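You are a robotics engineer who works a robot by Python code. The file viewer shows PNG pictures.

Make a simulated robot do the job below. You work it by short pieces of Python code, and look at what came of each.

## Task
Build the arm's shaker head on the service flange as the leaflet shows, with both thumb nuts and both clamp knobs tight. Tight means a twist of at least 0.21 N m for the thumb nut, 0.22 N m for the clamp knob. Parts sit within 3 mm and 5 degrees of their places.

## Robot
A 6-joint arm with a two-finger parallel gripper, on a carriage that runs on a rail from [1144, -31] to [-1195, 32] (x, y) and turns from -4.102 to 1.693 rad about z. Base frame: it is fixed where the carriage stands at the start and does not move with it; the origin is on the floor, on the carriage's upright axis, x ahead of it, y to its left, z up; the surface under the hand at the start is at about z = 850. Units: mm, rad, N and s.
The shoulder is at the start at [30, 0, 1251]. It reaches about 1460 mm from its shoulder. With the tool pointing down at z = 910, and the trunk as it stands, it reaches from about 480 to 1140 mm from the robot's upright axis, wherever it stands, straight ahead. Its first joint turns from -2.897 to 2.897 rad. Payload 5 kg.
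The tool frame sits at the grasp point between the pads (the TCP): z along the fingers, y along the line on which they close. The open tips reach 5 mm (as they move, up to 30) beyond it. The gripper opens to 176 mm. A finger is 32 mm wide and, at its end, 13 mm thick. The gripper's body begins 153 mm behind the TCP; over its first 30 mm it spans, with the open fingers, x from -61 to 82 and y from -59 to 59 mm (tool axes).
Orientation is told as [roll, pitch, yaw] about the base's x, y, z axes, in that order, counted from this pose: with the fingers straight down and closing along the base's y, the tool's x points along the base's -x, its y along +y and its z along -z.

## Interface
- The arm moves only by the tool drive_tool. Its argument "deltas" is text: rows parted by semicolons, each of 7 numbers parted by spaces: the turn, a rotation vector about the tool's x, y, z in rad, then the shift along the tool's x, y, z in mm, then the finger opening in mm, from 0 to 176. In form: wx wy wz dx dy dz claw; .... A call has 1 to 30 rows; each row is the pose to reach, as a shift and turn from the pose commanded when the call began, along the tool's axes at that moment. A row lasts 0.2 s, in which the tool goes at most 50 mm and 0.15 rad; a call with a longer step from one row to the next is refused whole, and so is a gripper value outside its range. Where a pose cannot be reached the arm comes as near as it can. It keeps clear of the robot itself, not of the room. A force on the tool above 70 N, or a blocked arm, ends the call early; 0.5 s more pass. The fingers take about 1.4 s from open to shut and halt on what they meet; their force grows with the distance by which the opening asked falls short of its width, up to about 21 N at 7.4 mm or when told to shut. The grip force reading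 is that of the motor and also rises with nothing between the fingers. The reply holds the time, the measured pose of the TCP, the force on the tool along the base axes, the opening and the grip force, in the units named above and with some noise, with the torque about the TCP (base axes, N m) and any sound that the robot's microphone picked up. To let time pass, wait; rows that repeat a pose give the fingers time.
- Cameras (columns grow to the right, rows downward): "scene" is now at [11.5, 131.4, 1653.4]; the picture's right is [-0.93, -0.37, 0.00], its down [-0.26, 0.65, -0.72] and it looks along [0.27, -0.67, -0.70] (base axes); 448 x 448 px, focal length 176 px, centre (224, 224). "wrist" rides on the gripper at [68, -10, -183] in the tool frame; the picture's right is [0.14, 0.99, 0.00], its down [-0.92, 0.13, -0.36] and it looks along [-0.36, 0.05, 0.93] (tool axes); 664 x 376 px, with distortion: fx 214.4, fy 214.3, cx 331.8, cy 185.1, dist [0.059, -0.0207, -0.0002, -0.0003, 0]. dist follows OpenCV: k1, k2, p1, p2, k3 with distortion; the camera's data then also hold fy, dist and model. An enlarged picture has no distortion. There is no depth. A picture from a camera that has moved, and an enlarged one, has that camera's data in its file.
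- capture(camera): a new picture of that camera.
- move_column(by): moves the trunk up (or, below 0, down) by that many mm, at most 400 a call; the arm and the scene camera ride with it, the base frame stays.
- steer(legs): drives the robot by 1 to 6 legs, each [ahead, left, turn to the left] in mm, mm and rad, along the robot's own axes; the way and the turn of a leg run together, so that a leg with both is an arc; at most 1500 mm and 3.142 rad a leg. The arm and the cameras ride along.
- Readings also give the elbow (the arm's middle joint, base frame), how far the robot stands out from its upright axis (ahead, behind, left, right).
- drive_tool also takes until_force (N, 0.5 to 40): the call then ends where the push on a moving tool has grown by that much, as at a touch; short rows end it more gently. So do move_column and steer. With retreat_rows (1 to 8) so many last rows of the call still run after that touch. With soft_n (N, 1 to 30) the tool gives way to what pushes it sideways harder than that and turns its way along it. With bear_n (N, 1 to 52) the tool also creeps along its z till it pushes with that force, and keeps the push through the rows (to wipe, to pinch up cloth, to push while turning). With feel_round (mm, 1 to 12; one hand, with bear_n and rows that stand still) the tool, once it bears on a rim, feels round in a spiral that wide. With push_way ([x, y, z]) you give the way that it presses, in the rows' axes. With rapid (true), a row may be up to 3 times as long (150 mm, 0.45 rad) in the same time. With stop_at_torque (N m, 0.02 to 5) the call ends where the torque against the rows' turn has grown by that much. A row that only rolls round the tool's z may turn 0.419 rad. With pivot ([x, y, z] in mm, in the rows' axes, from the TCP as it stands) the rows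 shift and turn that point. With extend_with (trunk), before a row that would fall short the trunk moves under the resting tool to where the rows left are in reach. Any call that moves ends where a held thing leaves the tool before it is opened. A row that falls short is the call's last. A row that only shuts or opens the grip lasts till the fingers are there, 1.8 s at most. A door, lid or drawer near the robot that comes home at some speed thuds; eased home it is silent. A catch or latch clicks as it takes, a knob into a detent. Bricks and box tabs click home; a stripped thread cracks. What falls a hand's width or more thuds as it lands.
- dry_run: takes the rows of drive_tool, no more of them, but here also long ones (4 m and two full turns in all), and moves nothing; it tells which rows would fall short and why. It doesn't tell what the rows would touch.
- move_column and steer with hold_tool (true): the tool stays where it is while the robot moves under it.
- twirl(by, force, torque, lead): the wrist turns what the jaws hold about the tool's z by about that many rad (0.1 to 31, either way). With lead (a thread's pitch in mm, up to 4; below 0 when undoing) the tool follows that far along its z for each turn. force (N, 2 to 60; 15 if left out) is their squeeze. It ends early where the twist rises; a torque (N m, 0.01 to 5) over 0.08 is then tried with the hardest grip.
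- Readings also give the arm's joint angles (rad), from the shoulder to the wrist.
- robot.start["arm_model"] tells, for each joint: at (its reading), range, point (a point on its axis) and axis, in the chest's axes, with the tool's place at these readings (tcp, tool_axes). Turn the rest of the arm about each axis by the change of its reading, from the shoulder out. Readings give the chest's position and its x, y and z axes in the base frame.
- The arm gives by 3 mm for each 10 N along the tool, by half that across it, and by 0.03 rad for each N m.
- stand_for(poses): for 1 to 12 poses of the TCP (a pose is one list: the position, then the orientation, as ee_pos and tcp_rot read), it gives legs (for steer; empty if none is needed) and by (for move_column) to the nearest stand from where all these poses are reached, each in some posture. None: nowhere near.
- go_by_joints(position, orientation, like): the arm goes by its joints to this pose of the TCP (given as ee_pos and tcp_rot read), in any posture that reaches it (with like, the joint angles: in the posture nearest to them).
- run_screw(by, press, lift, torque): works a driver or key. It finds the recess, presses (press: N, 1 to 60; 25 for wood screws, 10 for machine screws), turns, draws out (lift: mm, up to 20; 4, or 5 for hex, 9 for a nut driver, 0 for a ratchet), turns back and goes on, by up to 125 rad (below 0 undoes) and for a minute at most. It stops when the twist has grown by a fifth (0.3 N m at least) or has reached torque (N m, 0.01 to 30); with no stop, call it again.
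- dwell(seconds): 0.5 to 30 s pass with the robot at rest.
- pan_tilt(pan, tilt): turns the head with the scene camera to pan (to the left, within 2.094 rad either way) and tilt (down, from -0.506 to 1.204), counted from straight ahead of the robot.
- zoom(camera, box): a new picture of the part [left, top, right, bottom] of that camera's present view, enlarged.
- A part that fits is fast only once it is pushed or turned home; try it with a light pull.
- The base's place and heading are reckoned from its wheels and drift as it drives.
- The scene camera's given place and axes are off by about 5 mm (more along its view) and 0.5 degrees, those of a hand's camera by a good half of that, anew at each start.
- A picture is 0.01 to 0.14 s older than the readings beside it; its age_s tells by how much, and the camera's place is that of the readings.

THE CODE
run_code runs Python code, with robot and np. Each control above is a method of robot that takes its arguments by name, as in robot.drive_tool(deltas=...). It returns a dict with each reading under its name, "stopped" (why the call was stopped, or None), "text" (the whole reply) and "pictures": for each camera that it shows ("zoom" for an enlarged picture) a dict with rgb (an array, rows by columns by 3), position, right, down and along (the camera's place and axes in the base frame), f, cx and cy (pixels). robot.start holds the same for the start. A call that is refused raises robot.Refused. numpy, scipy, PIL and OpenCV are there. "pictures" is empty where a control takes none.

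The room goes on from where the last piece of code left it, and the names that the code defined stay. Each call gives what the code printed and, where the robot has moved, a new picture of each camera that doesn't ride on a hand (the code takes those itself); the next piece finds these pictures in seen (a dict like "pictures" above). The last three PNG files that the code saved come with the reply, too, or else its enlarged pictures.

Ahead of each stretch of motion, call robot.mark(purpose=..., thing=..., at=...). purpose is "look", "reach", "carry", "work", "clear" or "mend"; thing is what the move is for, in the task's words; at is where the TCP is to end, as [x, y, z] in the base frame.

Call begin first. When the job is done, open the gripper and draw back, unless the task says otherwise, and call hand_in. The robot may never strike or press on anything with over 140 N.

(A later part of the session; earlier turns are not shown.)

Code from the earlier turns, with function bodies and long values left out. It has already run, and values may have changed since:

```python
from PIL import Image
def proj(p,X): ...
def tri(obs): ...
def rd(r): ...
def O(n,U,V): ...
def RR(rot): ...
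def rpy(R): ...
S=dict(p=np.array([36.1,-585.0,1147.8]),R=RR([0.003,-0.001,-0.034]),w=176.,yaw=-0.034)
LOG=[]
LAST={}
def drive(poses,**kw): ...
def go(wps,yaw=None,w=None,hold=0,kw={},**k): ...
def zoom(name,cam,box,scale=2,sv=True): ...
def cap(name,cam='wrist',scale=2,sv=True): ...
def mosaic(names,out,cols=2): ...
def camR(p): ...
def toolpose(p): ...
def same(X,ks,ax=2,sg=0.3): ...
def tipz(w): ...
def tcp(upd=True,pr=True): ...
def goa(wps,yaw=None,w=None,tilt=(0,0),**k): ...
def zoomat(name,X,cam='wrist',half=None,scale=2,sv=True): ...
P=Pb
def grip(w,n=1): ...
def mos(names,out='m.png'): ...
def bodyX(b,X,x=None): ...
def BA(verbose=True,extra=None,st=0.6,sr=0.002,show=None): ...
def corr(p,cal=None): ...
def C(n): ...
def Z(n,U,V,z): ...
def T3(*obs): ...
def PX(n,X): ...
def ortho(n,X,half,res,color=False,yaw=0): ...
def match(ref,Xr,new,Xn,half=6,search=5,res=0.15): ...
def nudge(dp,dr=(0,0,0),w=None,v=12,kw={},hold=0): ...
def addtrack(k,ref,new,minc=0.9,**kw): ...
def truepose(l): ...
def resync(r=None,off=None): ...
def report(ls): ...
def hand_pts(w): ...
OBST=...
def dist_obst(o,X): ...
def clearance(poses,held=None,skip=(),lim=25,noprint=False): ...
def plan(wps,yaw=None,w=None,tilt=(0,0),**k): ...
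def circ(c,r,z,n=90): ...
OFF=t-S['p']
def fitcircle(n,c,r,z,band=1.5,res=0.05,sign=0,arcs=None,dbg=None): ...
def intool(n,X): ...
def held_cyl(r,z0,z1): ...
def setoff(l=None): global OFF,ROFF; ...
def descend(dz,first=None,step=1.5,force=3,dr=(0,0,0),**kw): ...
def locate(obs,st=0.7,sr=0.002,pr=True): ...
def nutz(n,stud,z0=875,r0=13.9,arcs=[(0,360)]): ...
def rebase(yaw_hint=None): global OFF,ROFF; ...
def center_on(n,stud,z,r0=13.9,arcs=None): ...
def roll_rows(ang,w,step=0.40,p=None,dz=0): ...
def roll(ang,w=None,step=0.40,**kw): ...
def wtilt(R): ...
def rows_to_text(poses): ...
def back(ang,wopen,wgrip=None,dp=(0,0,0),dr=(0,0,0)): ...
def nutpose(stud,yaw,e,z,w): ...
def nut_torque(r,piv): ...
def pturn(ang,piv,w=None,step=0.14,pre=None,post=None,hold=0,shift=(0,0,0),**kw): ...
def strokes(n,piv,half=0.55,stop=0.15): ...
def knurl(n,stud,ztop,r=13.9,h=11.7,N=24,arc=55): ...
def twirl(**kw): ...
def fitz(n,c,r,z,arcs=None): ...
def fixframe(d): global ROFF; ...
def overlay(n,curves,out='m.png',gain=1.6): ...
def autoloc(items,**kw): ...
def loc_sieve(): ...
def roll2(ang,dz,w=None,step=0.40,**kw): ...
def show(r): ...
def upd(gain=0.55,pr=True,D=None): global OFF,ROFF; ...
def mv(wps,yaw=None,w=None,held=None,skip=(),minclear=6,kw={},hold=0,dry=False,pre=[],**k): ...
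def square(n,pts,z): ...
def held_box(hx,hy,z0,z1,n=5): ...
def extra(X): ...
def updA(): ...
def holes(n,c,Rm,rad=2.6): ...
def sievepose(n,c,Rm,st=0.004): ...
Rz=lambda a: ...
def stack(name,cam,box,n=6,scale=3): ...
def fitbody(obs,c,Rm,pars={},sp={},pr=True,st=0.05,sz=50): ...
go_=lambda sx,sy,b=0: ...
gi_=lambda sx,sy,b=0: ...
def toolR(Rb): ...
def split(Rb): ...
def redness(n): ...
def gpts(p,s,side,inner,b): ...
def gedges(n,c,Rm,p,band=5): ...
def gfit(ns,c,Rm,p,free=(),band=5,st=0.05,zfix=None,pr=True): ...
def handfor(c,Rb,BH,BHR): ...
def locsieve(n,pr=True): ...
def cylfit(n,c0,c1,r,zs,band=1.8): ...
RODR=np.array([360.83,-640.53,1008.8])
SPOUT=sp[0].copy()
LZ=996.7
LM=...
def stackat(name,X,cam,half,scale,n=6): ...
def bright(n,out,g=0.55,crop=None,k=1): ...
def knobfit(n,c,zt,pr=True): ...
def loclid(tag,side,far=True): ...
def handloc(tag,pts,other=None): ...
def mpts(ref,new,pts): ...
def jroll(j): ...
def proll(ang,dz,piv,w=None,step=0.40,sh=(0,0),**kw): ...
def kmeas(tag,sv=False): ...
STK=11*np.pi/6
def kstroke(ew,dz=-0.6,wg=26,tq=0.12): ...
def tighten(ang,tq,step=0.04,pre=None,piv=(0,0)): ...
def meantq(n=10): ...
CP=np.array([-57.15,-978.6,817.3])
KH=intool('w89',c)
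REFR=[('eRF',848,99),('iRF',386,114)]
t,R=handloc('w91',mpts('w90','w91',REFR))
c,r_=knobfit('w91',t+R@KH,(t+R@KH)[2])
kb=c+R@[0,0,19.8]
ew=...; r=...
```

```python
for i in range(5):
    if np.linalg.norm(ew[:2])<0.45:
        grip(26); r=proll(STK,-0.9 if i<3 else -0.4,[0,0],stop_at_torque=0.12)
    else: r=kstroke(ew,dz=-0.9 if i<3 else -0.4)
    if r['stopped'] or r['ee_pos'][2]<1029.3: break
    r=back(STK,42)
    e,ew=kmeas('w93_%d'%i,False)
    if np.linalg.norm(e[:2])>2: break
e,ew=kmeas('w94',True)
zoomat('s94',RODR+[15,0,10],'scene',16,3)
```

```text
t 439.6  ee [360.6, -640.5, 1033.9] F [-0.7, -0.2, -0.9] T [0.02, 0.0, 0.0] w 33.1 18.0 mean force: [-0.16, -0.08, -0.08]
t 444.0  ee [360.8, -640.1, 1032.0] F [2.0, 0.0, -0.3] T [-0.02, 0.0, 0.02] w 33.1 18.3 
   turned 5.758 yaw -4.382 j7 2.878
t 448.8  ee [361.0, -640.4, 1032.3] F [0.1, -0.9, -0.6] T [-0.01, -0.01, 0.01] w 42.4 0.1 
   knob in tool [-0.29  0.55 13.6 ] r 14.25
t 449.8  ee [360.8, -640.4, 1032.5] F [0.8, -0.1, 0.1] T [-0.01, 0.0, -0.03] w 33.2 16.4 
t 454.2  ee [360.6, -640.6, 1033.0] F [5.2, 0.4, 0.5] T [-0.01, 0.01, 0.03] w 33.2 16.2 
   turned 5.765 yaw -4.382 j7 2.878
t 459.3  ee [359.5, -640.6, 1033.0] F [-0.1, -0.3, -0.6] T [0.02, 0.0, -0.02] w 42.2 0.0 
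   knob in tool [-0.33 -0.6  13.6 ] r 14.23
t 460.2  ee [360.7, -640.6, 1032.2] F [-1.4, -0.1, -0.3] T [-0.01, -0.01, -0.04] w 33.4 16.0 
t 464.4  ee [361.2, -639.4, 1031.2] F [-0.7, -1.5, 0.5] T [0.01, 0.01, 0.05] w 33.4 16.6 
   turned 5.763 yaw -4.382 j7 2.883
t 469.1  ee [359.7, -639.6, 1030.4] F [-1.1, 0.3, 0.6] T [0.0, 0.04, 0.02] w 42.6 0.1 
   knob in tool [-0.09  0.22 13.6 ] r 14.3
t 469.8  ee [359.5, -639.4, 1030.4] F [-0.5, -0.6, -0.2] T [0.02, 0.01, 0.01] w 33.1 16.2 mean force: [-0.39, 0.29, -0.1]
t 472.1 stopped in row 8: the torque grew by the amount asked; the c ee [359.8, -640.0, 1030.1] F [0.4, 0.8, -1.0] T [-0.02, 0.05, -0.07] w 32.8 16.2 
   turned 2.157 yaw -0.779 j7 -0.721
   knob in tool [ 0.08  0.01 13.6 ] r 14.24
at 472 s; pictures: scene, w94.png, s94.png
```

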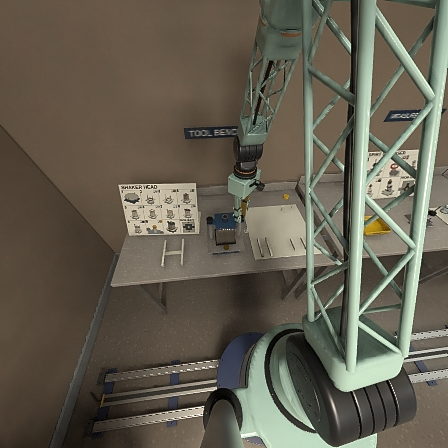

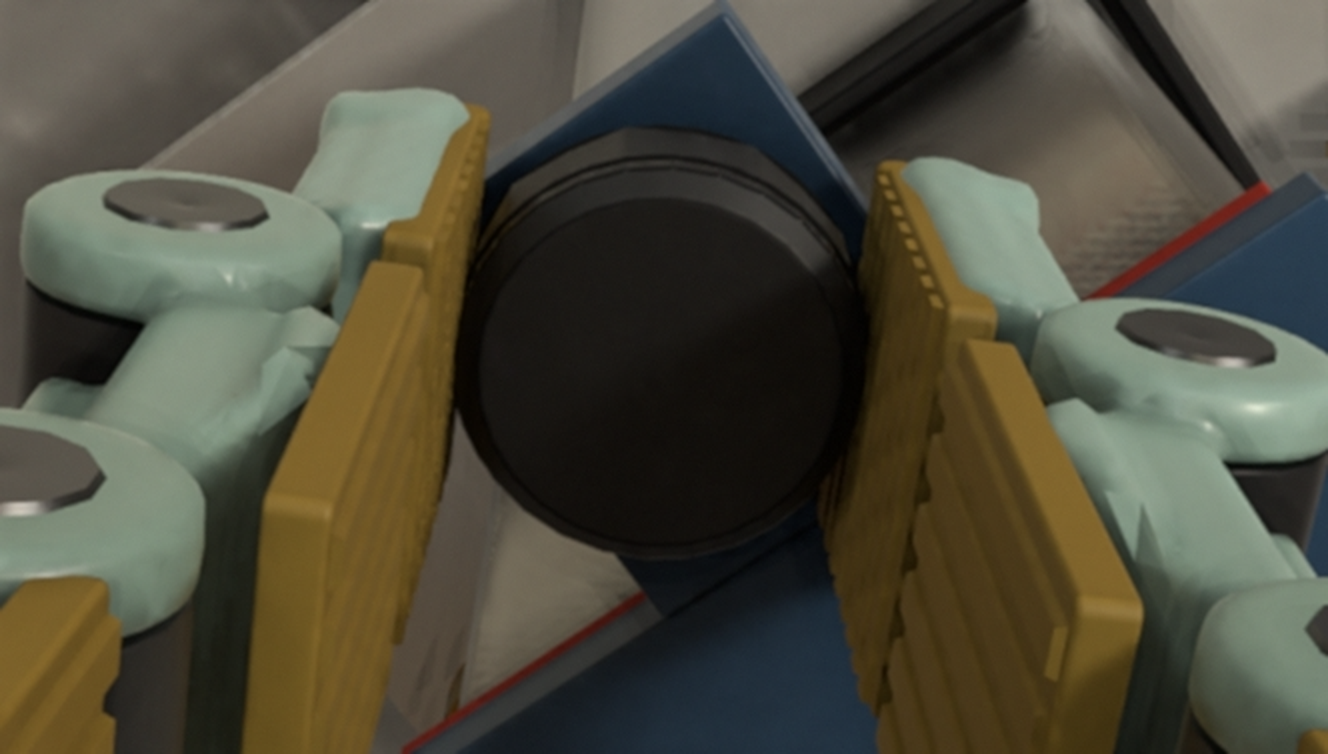

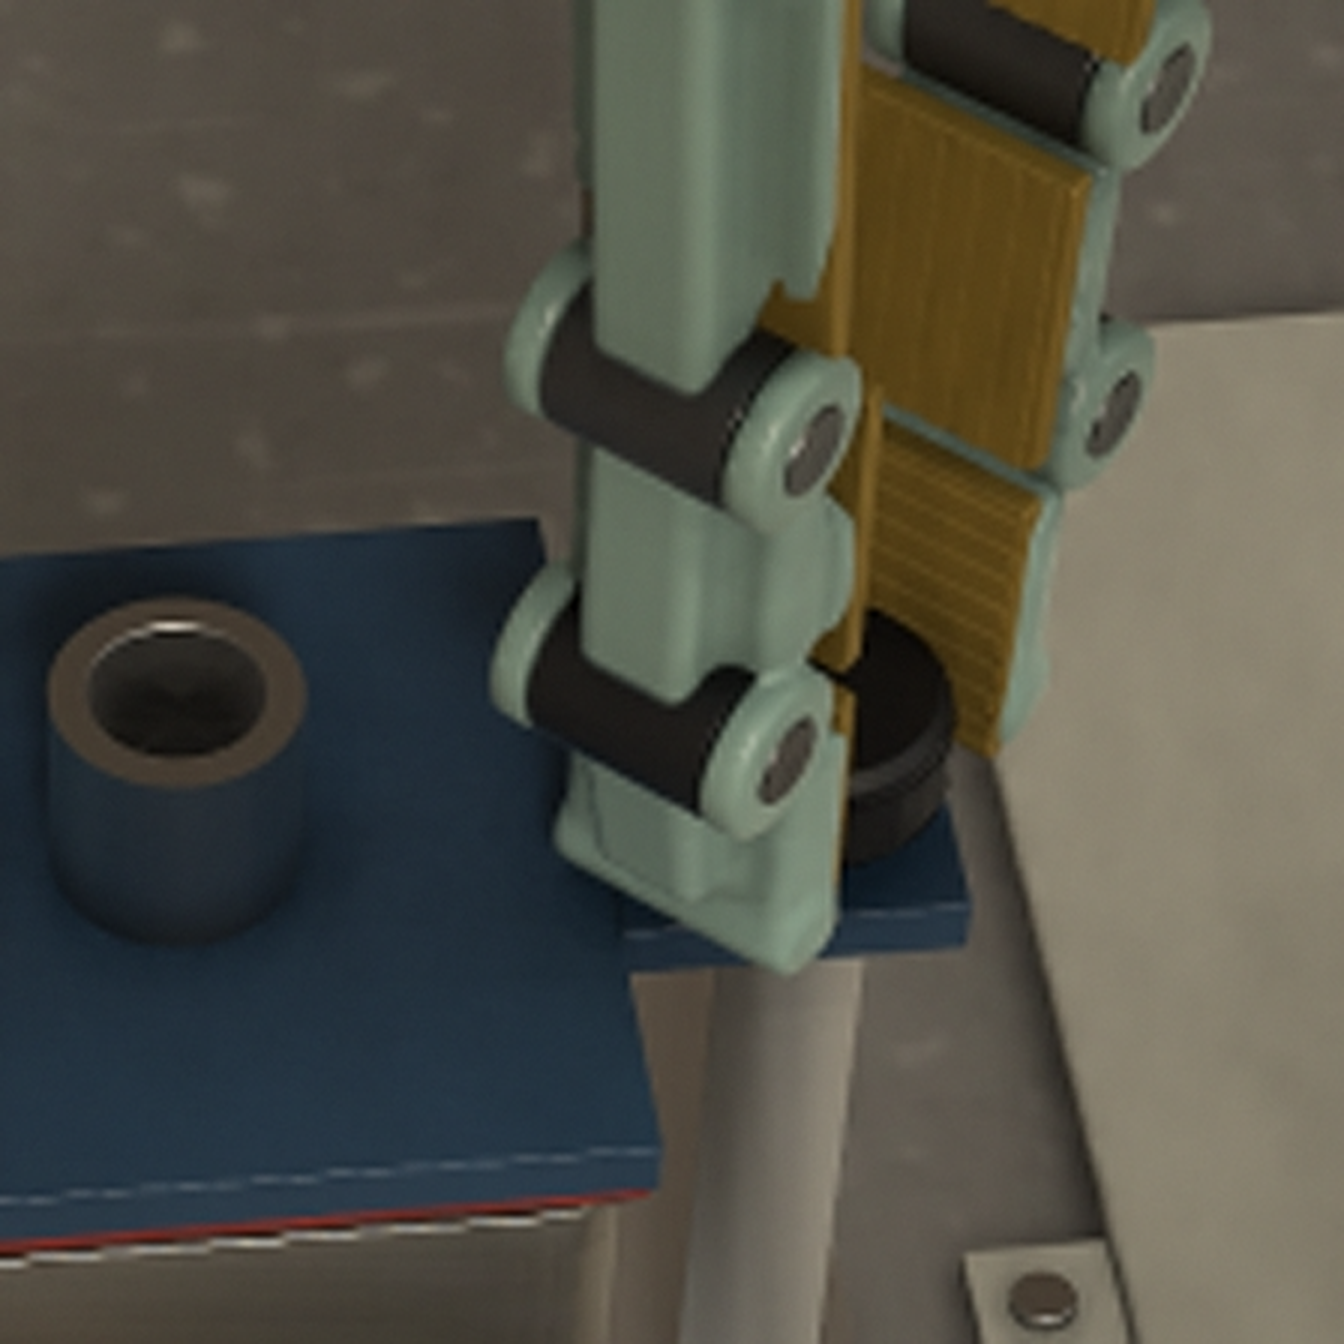

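```python
grip(0)
r=tighten(0.32,0.45,step=0.08)
e,ew=kmeas('w95',True)
```

```text
t 472.6  ee [359.8, -640.0, 1030.1] F [0.4, 0.5, -0.4] T [0.05, 0.0, 0.03] w 32.8 20.1 mean force: [-0.2, 0.16, -0.03]
t 474.2  ee [359.7, -640.1, 1030.0] F [-4.6, -0.1, 0.6] T [0.0, 0.0, 0.42] w 32.8 20.3 
   turned 0.309 yaw -1.099 None None
   knob in tool [ 0.08 -0.04 13.6 ] r 14.24
at 474 s; pictures: scene, w95.png
```

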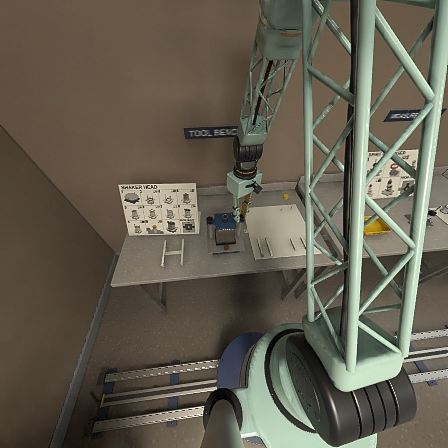

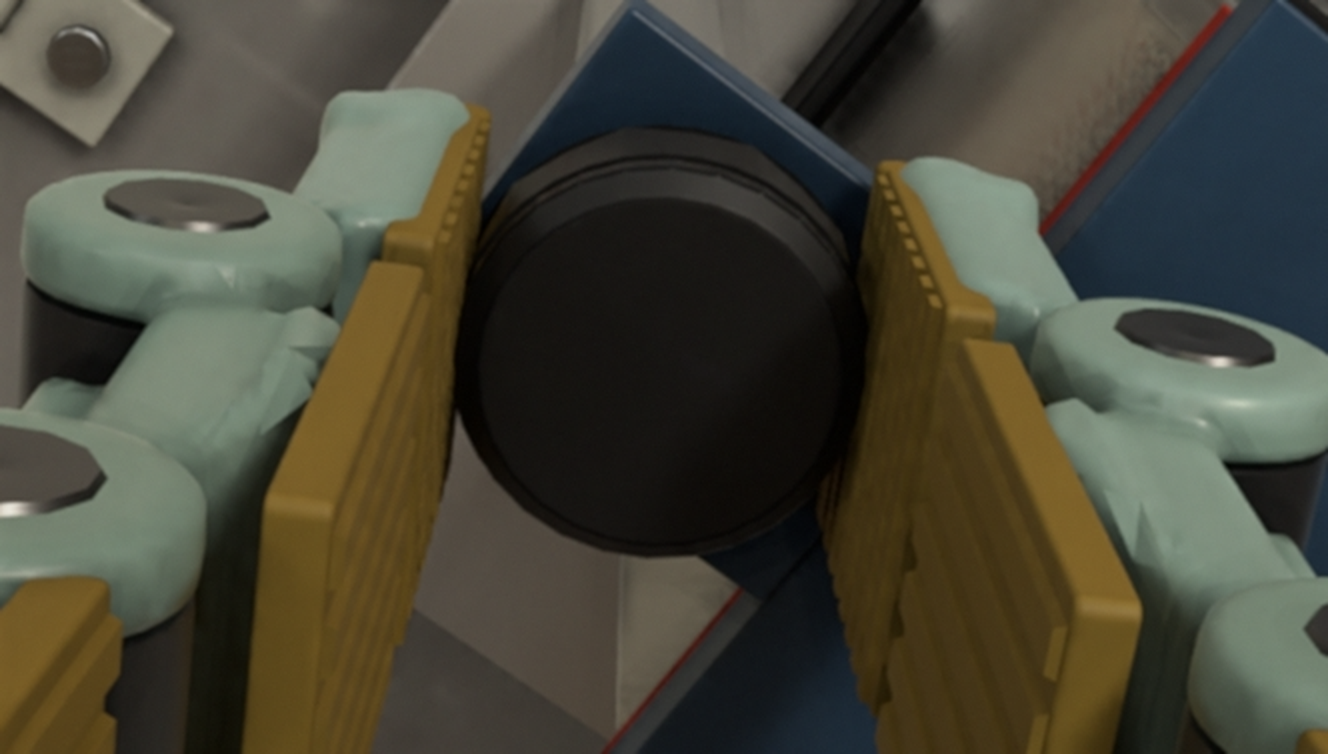

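```python
OBST['knobR']=('c',360.8,-640.5,17,1017)
grip(44); rebase()
t,R=truepose(len(LOG)-1)
robot.mark(purpose='clear',thing='second clamp knob',at=[t[0],t[1],1062])
r=mv([[t[0],t[1],1060]],w=46,skip=('knobR','rodR','ears','lid'),v=30)
robot.mark(purpose='reach',thing='cap',at=[-57.15,-978.6,831.5])
r=mv([[335,-668,1068],[130,-850,1020],[-57.15,-978.6,925],[-57.15,-978.6,862]],yaw=0.0,w=58,v=46,blend=50,rot_span=(0.1,0.8))
zoomat('w96',CP,'wrist',55)
cf=fitcircle('w96',CP,17.05,817.3,band=2.0); print(cf,intool('w96',cf[0]))
zoom('s96','scene',[204,200,248,244],3)
```

```text
t 475.4  ee [359.6, -640.1, 1030.0] F [0.9, 0.2, 0.1] T [-0.03, 0.03, 0.0] w 43.7 0.0 mean force: [-0.26, -0.17, 0.16]
rebased [ 360.3  -639.99 1029.09] [-0.001  0.001 -1.089] -1.089
  rows 2 clear {'tube': (22.9, 0), 'sieve': (14.3, 0), 'spR': (19.5, 0), 'spout': (21.0, 0)}
t 476.5  ee [362.0, -641.1, 1060.3] F [0.4, -0.1, 0.4] T [-0.07, 0.02, -0.02] w 45.9 0.1 
  est [ 361.61 -640.36 1060.15] tilt [-0.002  0.   ] yaw -1.0948 meas off [ 2.29 -0.65  0.26]
  rows 17 clear {'rodR': (24.5, 1), 'upstand': (15.9, 16), 'cap': (16.7, 16), 'spout': (23.6, 0), 'wall': (24.4, 16), 'knobR': (14.3, 0)}
t 480.5  ee [-60.7, -975.5, 863.3] F [-0.6, -0.6, -0.8] T [0.02, -0.03, 0.0] w 57.9 0.1 
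  est [ -60.47 -976.07  862.54] tilt [ 0.004 -0.002] yaw -0.0035 meas off [-2.6   2.6   0.78]
(array([ -56.89 , -978.733,  817.3  ]), 17.5, 0.178, 101) [-3.483 -2.82  45.24 ]
at 481 s; pictures: scene, w96.png, s96.png
```

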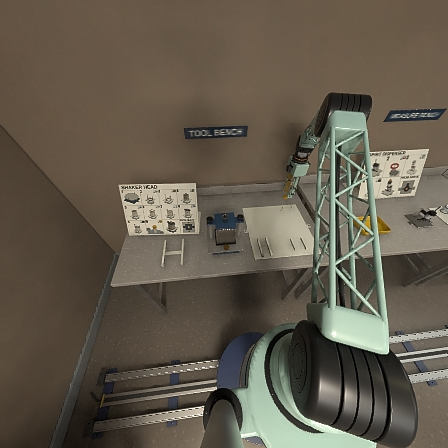

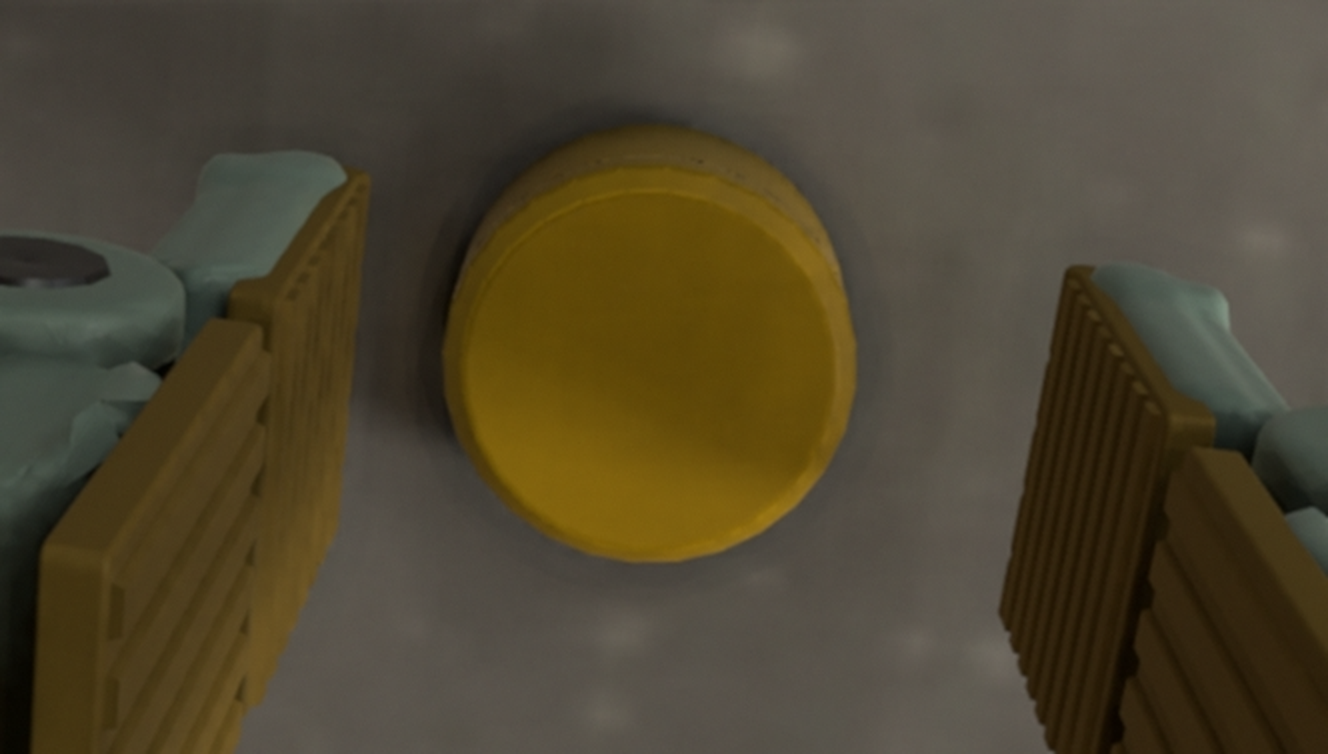

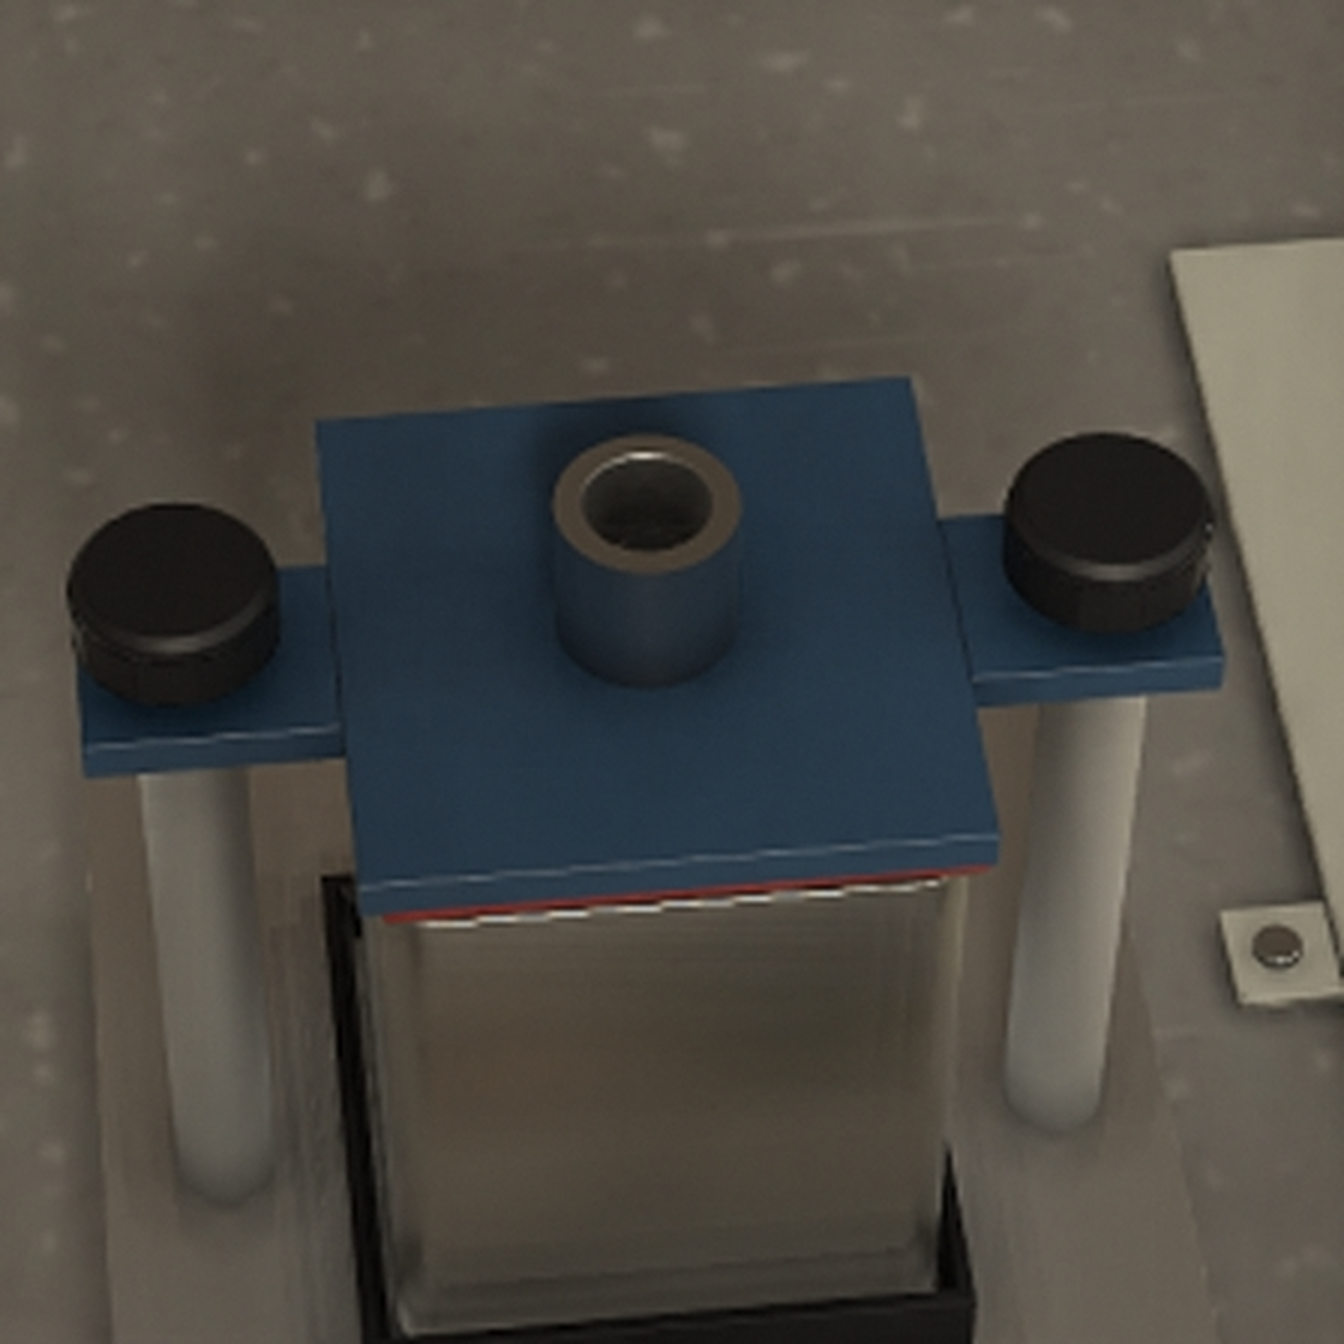

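```python
def capfit(n,c,zt):
    o=fitcircle(n,c,19.03,zt-2,band=1.2,arcs=[(0,180)]); o=fitcircle(n,o[0],19.03,zt-2,band=0.6,arcs=[(15,165)])
    d=fitcircle(n,o[0],17.05,zt,band=0.5); print('  cap outer',o[0].round(2),o[1:],intool(n,o[0]).round(2),'disc',d[0].round(2),d[1:],intool(n,d[0]).round(2)); return o,d
o,d=capfit('w96',[-57.3,-978.7],817.3); cxy=(o[0][:2]+d[0][:2])/2
r=mv([[cxy[0],cxy[1],846],[cxy[0],cxy[1],831.3]],w=51,skip=('cap','bench'),v=18,hold=1)
zoomat('w97',CP,'wrist',55,sv=False); o,d=capfit('w97',cxy,817.3); e=intool('w97',o[0])
if abs(e[1])<1.8 and abs(e[0])<2:
    grip(27); upd()
zoomat('w98',CP,'wrist',55); o,d=capfit('w98',o[0],817.3)
```

```text
cap outer [ -57.38 -979.52  815.3 ] (18.93, 0.053, 50) [-2.99 -3.61 47.24] disc [ -57.32 -979.56  817.3 ] (16.93, 0.06, 106) [-3.06 -3.65 45.24]
  rows 3 clear {'upstand': (17.1, 2), 'wall': (24.5, 1)}
t 481.5  ee [-55.8, -977.6, 832.6] F [1.9, 0.0, 0.2] T [0.0, 0.02, 0.02] w 50.8 0.1 
  est [ -56.42 -978.8   831.93] tilt [-0.003 -0.002] yaw -0.005 meas off [-0.39  3.44  1.79]
  cap outer [ -57.58 -979.34  815.3 ] (18.87, 0.069, 50) [ 1.18 -0.5  16.63] disc [ -57.58 -979.42  817.3 ] (16.99, 0.048, 112) [ 1.18 -0.58 14.63]
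t 482.2  ee [-55.8, -977.7, 831.9] F [0.0, 0.1, 0.3] T [0.02, -0.04, -0.01] w 37.5 20.2 mean force: [-0.05, 0.23, 0.15]
  est [ -56.12 -978.35  831.5 ] tilt [-0.003 -0.002] yaw -0.0056 meas off [-0.53  3.72  0.54]
  cap outer [ -56.86 -978.27  815.3 ] (19.02, 0.064, 47) [ 0.77  0.11 16.2 ] disc [ -56.83 -978.36  817.3 ] (17.1, 0.065, 114) [ 0.74  0.03 14.2 ]
at 482 s; pictures: scene, w98.png
```

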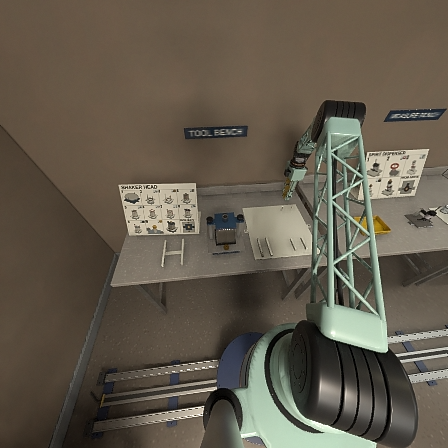

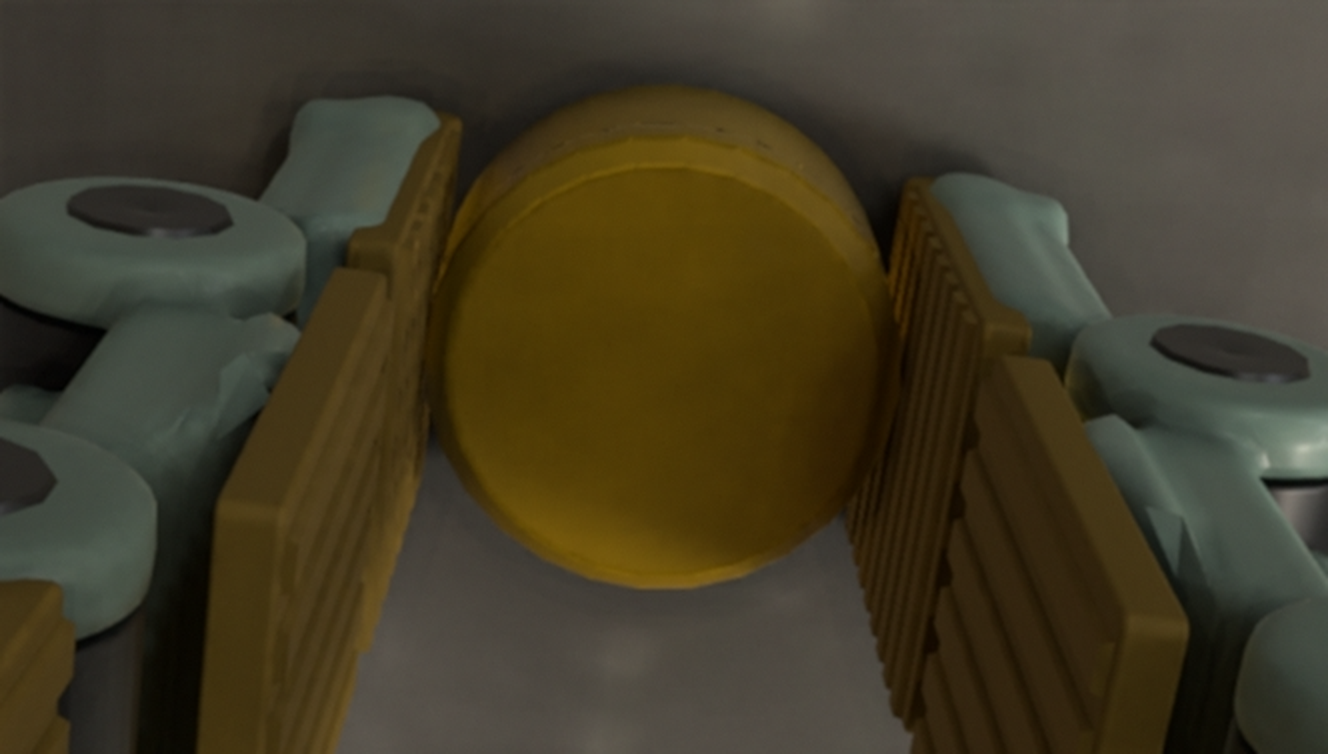

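```python
OBST.pop('cap')
CH=np.array([0.75,0.05,14.2]); CB=CH+[0,0,19.8]; hc=held_cyl(19,14.2,34)
t,R=truepose(len(LOG)-1); tp=SPOUT+[0,0,5.5]-RR([0,0,-0.025])@CB; print(tp)
robot.mark(purpose='carry',thing='cap',at=list(tp-[0,0,21]))
r=mv([[t[0],t[1],920],[230,-790,1088],[tp[0],tp[1],1092],tp],yaw=-0.025,held=hc,skip=('bench',),v=44,blend=45,hold=1,minclear=5)
zoomat('w99',SPOUT+[0,0,10],'wrist',55)
zoomat('w99h',RODR+[20,0,-12],'wrist',80)
zoom('s99','scene',[208,200,244,236],3)
```

```text
[ 436.985 -641.629 1064.2  ]
  rows 21 clear {'spout': (6.4, 19)}
t 486.7  ee [436.3, -642.3, 1065.0] F [-0.9, -0.6, 0.3] T [0.0, 0.01, 0.01] w 37.5 20.2 
  est [ 436.58 -642.03 1064.29] tilt [0.001 0.005] yaw -0.0259 meas off [-1.26  2.87  0.99]
at 487 s; pictures: scene, w99.png, w99h.png, s99.png
```

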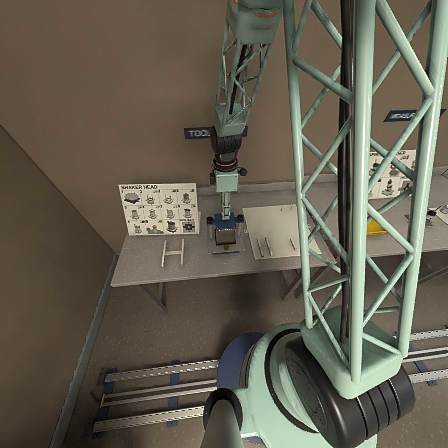

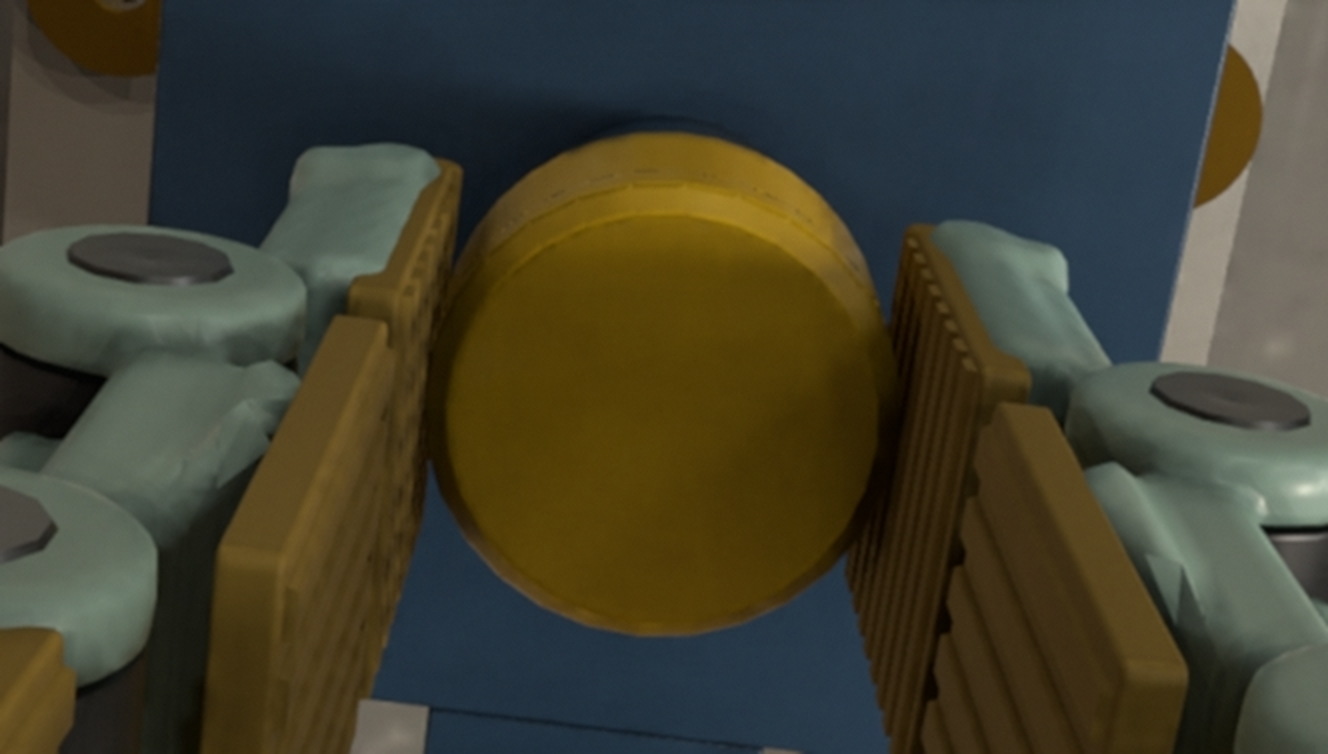

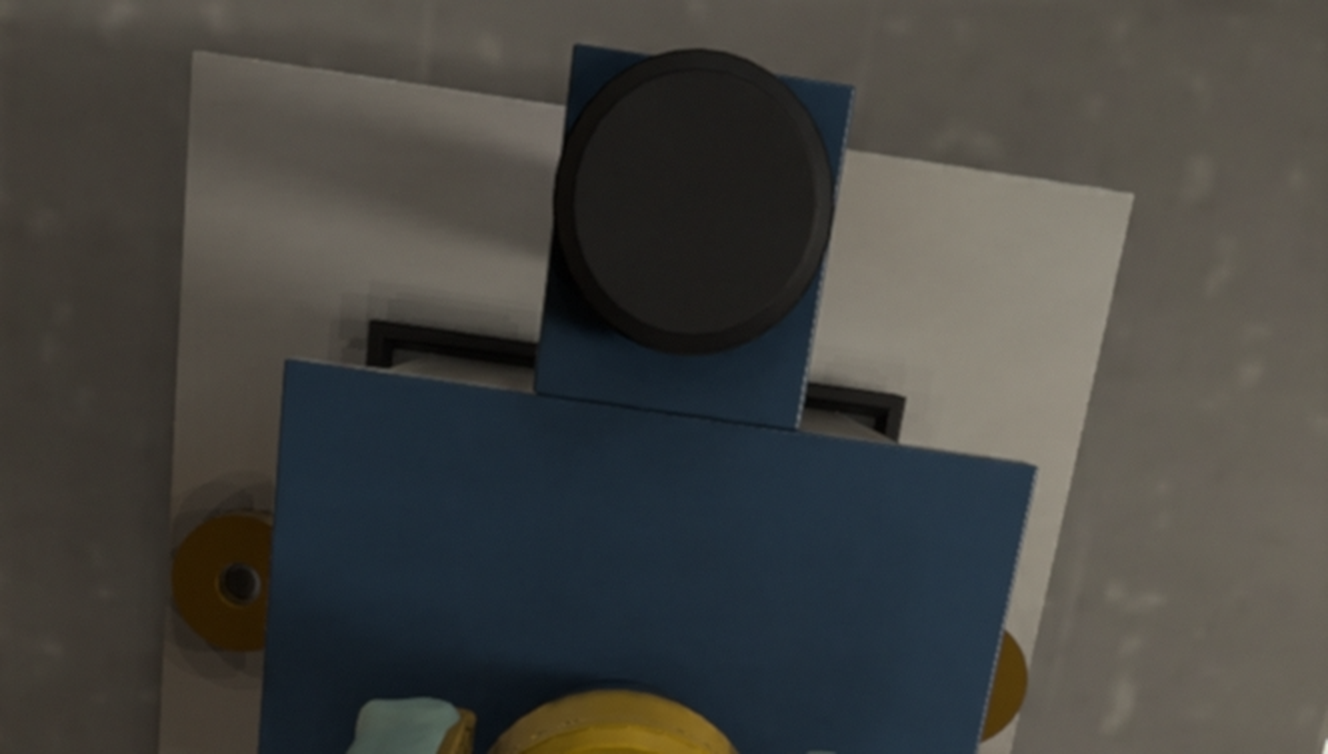

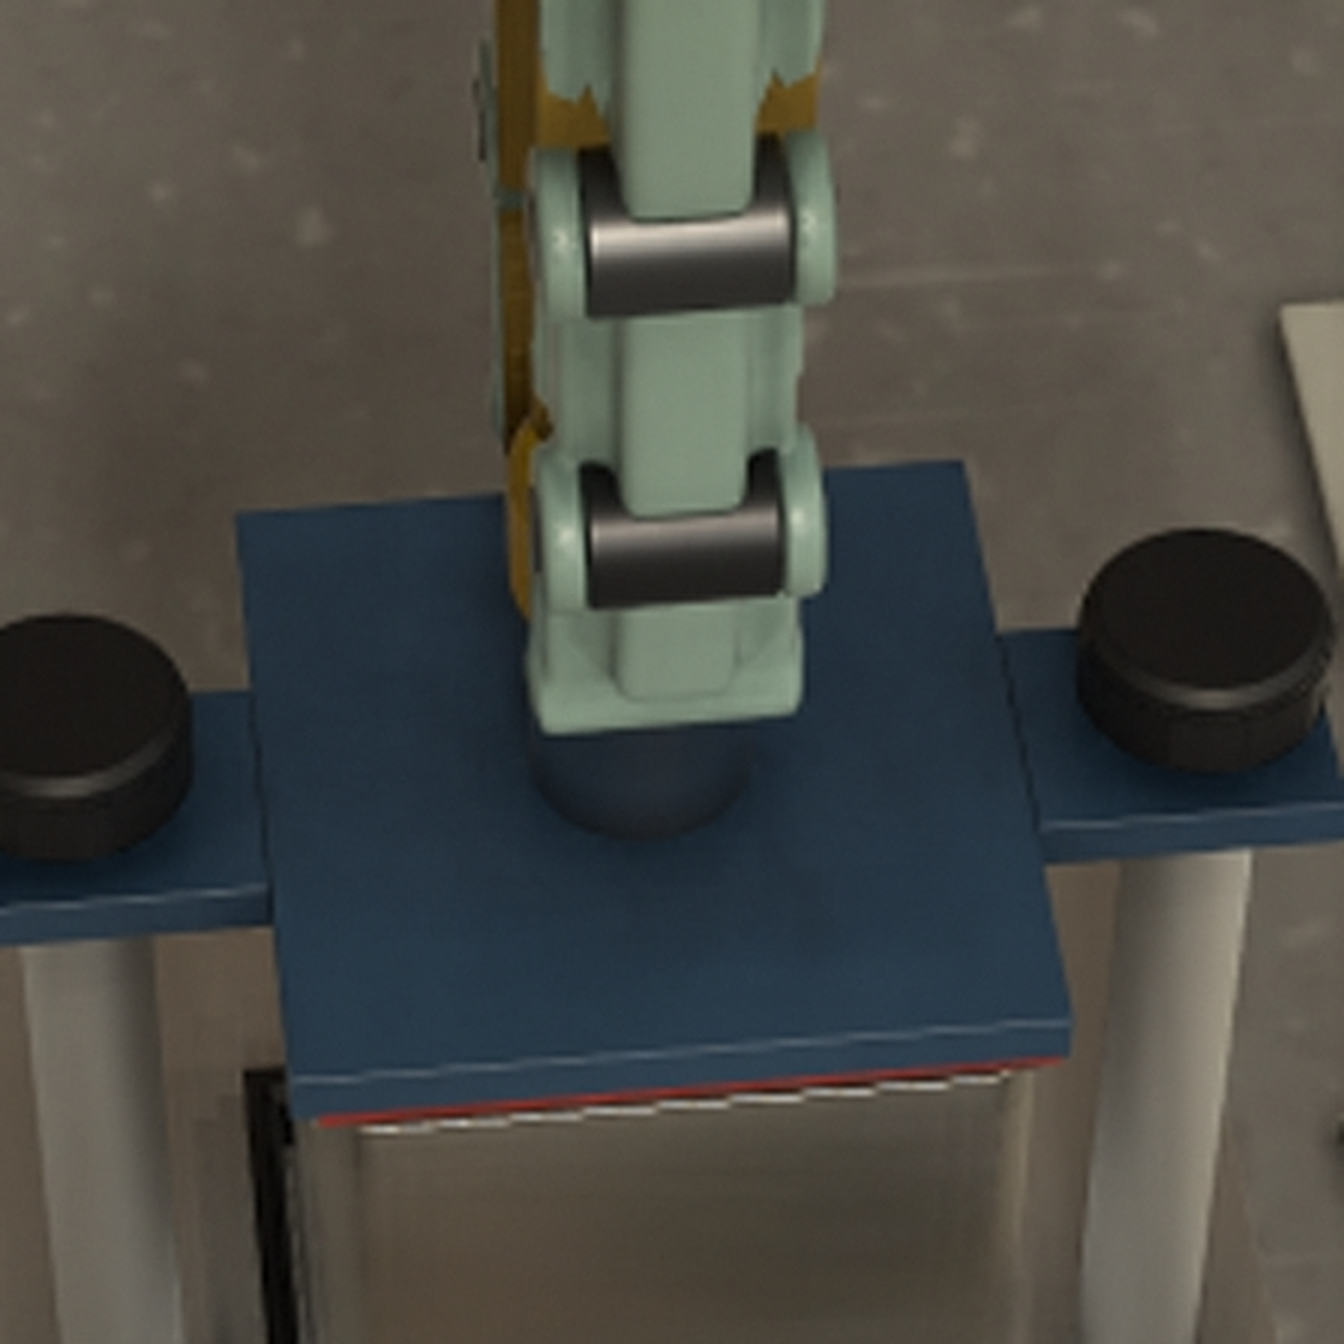

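```python
print(LM)
print(truepose(len(LOG)-1))
print(LAST['text'] if isinstance(LAST,dict) else LAST)
```

```text
{'eRF': array([ 343.334, -657.038,  996.7  ]), 'eRN': array([ 344.073, -621.455,  996.7  ]), 'lRF': array([ 384.166, -690.903,  996.7  ]), 'iRF': array([ 384.815, -657.939,  996.7  ]), 'iRN': array([ 385.583, -622.276,  996.7  ]), 'eLF': array([ 528.117, -661.663,  996.7  ]), 'eLN': array([ 528.991, -626.061,  996.7  ]), 'iLF': array([ 486.473, -660.781,  996.7  ]), 'iLN': array([ 487.429, -625.037,  996.7  ]), 'lRN': array([ 386.938, -589.999,  996.7  ])}
(array([ 436.58 , -642.034, 1064.288]), array([[-1.   ,  0.026, -0.005],
       [ 0.026,  1.   ,  0.001],
       [ 0.005,  0.001, -1.   ]]))
clock: 486.7
ee_pos: [436.3, -642.3, 1065.0]
tcp_rot: [0.001, 0.005, -0.028]
contact_force: [-0.9, -0.6, 0.3]
torque: [0.0, 0.01, 0.01]
gripper_width: 37.5
grasp_force: 20.2
joint angles: [-0.222, 0.513, 0.0, 2.147, -0.01, 0.485, -1.342]
elbow: [388.1, -390.1, 1795.8]
joints allow a turn about the tool's z of: [4.363, -1.571]
trunk travel left (down, up): [-218.0, 132.0]
robot x, y, heading: [318.3, -11.5, -1.6]
stands out: [695.0, 247.0, 1054.0, 1746.0]
chest position: [321.0, -8.3, 1250.8]
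chest axes: [[-0.029, -0.9996, 0.0001], [0.9996, -0.029, 0.0], [0.0, 0.0001, 1.0]]
head pan, tilt: [-0.098, 0.867]
at 487 s; pictures: none, as the robot has not moved
```

```python
from PIL import Image
for n in ['w99','w99h','s99']:
    print(n, {k:v for k,v in P[n].items() if k in ('scale','log')})
t,R=truepose(len(LOG)-1)
for k in LM:
    print(k, (proj(C('w99h'),LM[k])[0]*P['w99h']['scale']).round(0), (proj(C('w99'),LM[k])[0]*P['w99']['scale']).round(0))
import os; print(os.getcwd(), sorted(os.listdir('.'),key=os.path.getmtime)[-8:])
```

```text
w99 {'log': 166, 'scale': 2}
w99h {'log': 166, 'scale': 2}
s99 {'log': 166, 'scale': 3}
eRF [572.  38.] [ 602. -810.]
eRN [855.  80.] [1012. -750.]
lRF [283. 354.] [ 184. -353.]
iRF [533. 388.] [ 545. -304.]
iRN [799. 425.] [ 931. -251.]
eLF [ 425. 1320.] [ 389. 1045.]
eLN [ 645. 1345.] [ 708. 1081.]
iLF [ 451. 1085.] [427. 705.]
iLN [ 683. 1114.] [763. 746.]
lRN [1036.  463.] [1274. -196.]
/workdir/runs/start0 ['w99.png', 'w99h.png', 's99.png', '.shown', 'pics', '.new', '.mark', '.link']
at 487 s; pictures: none, as the robot has not moved
```

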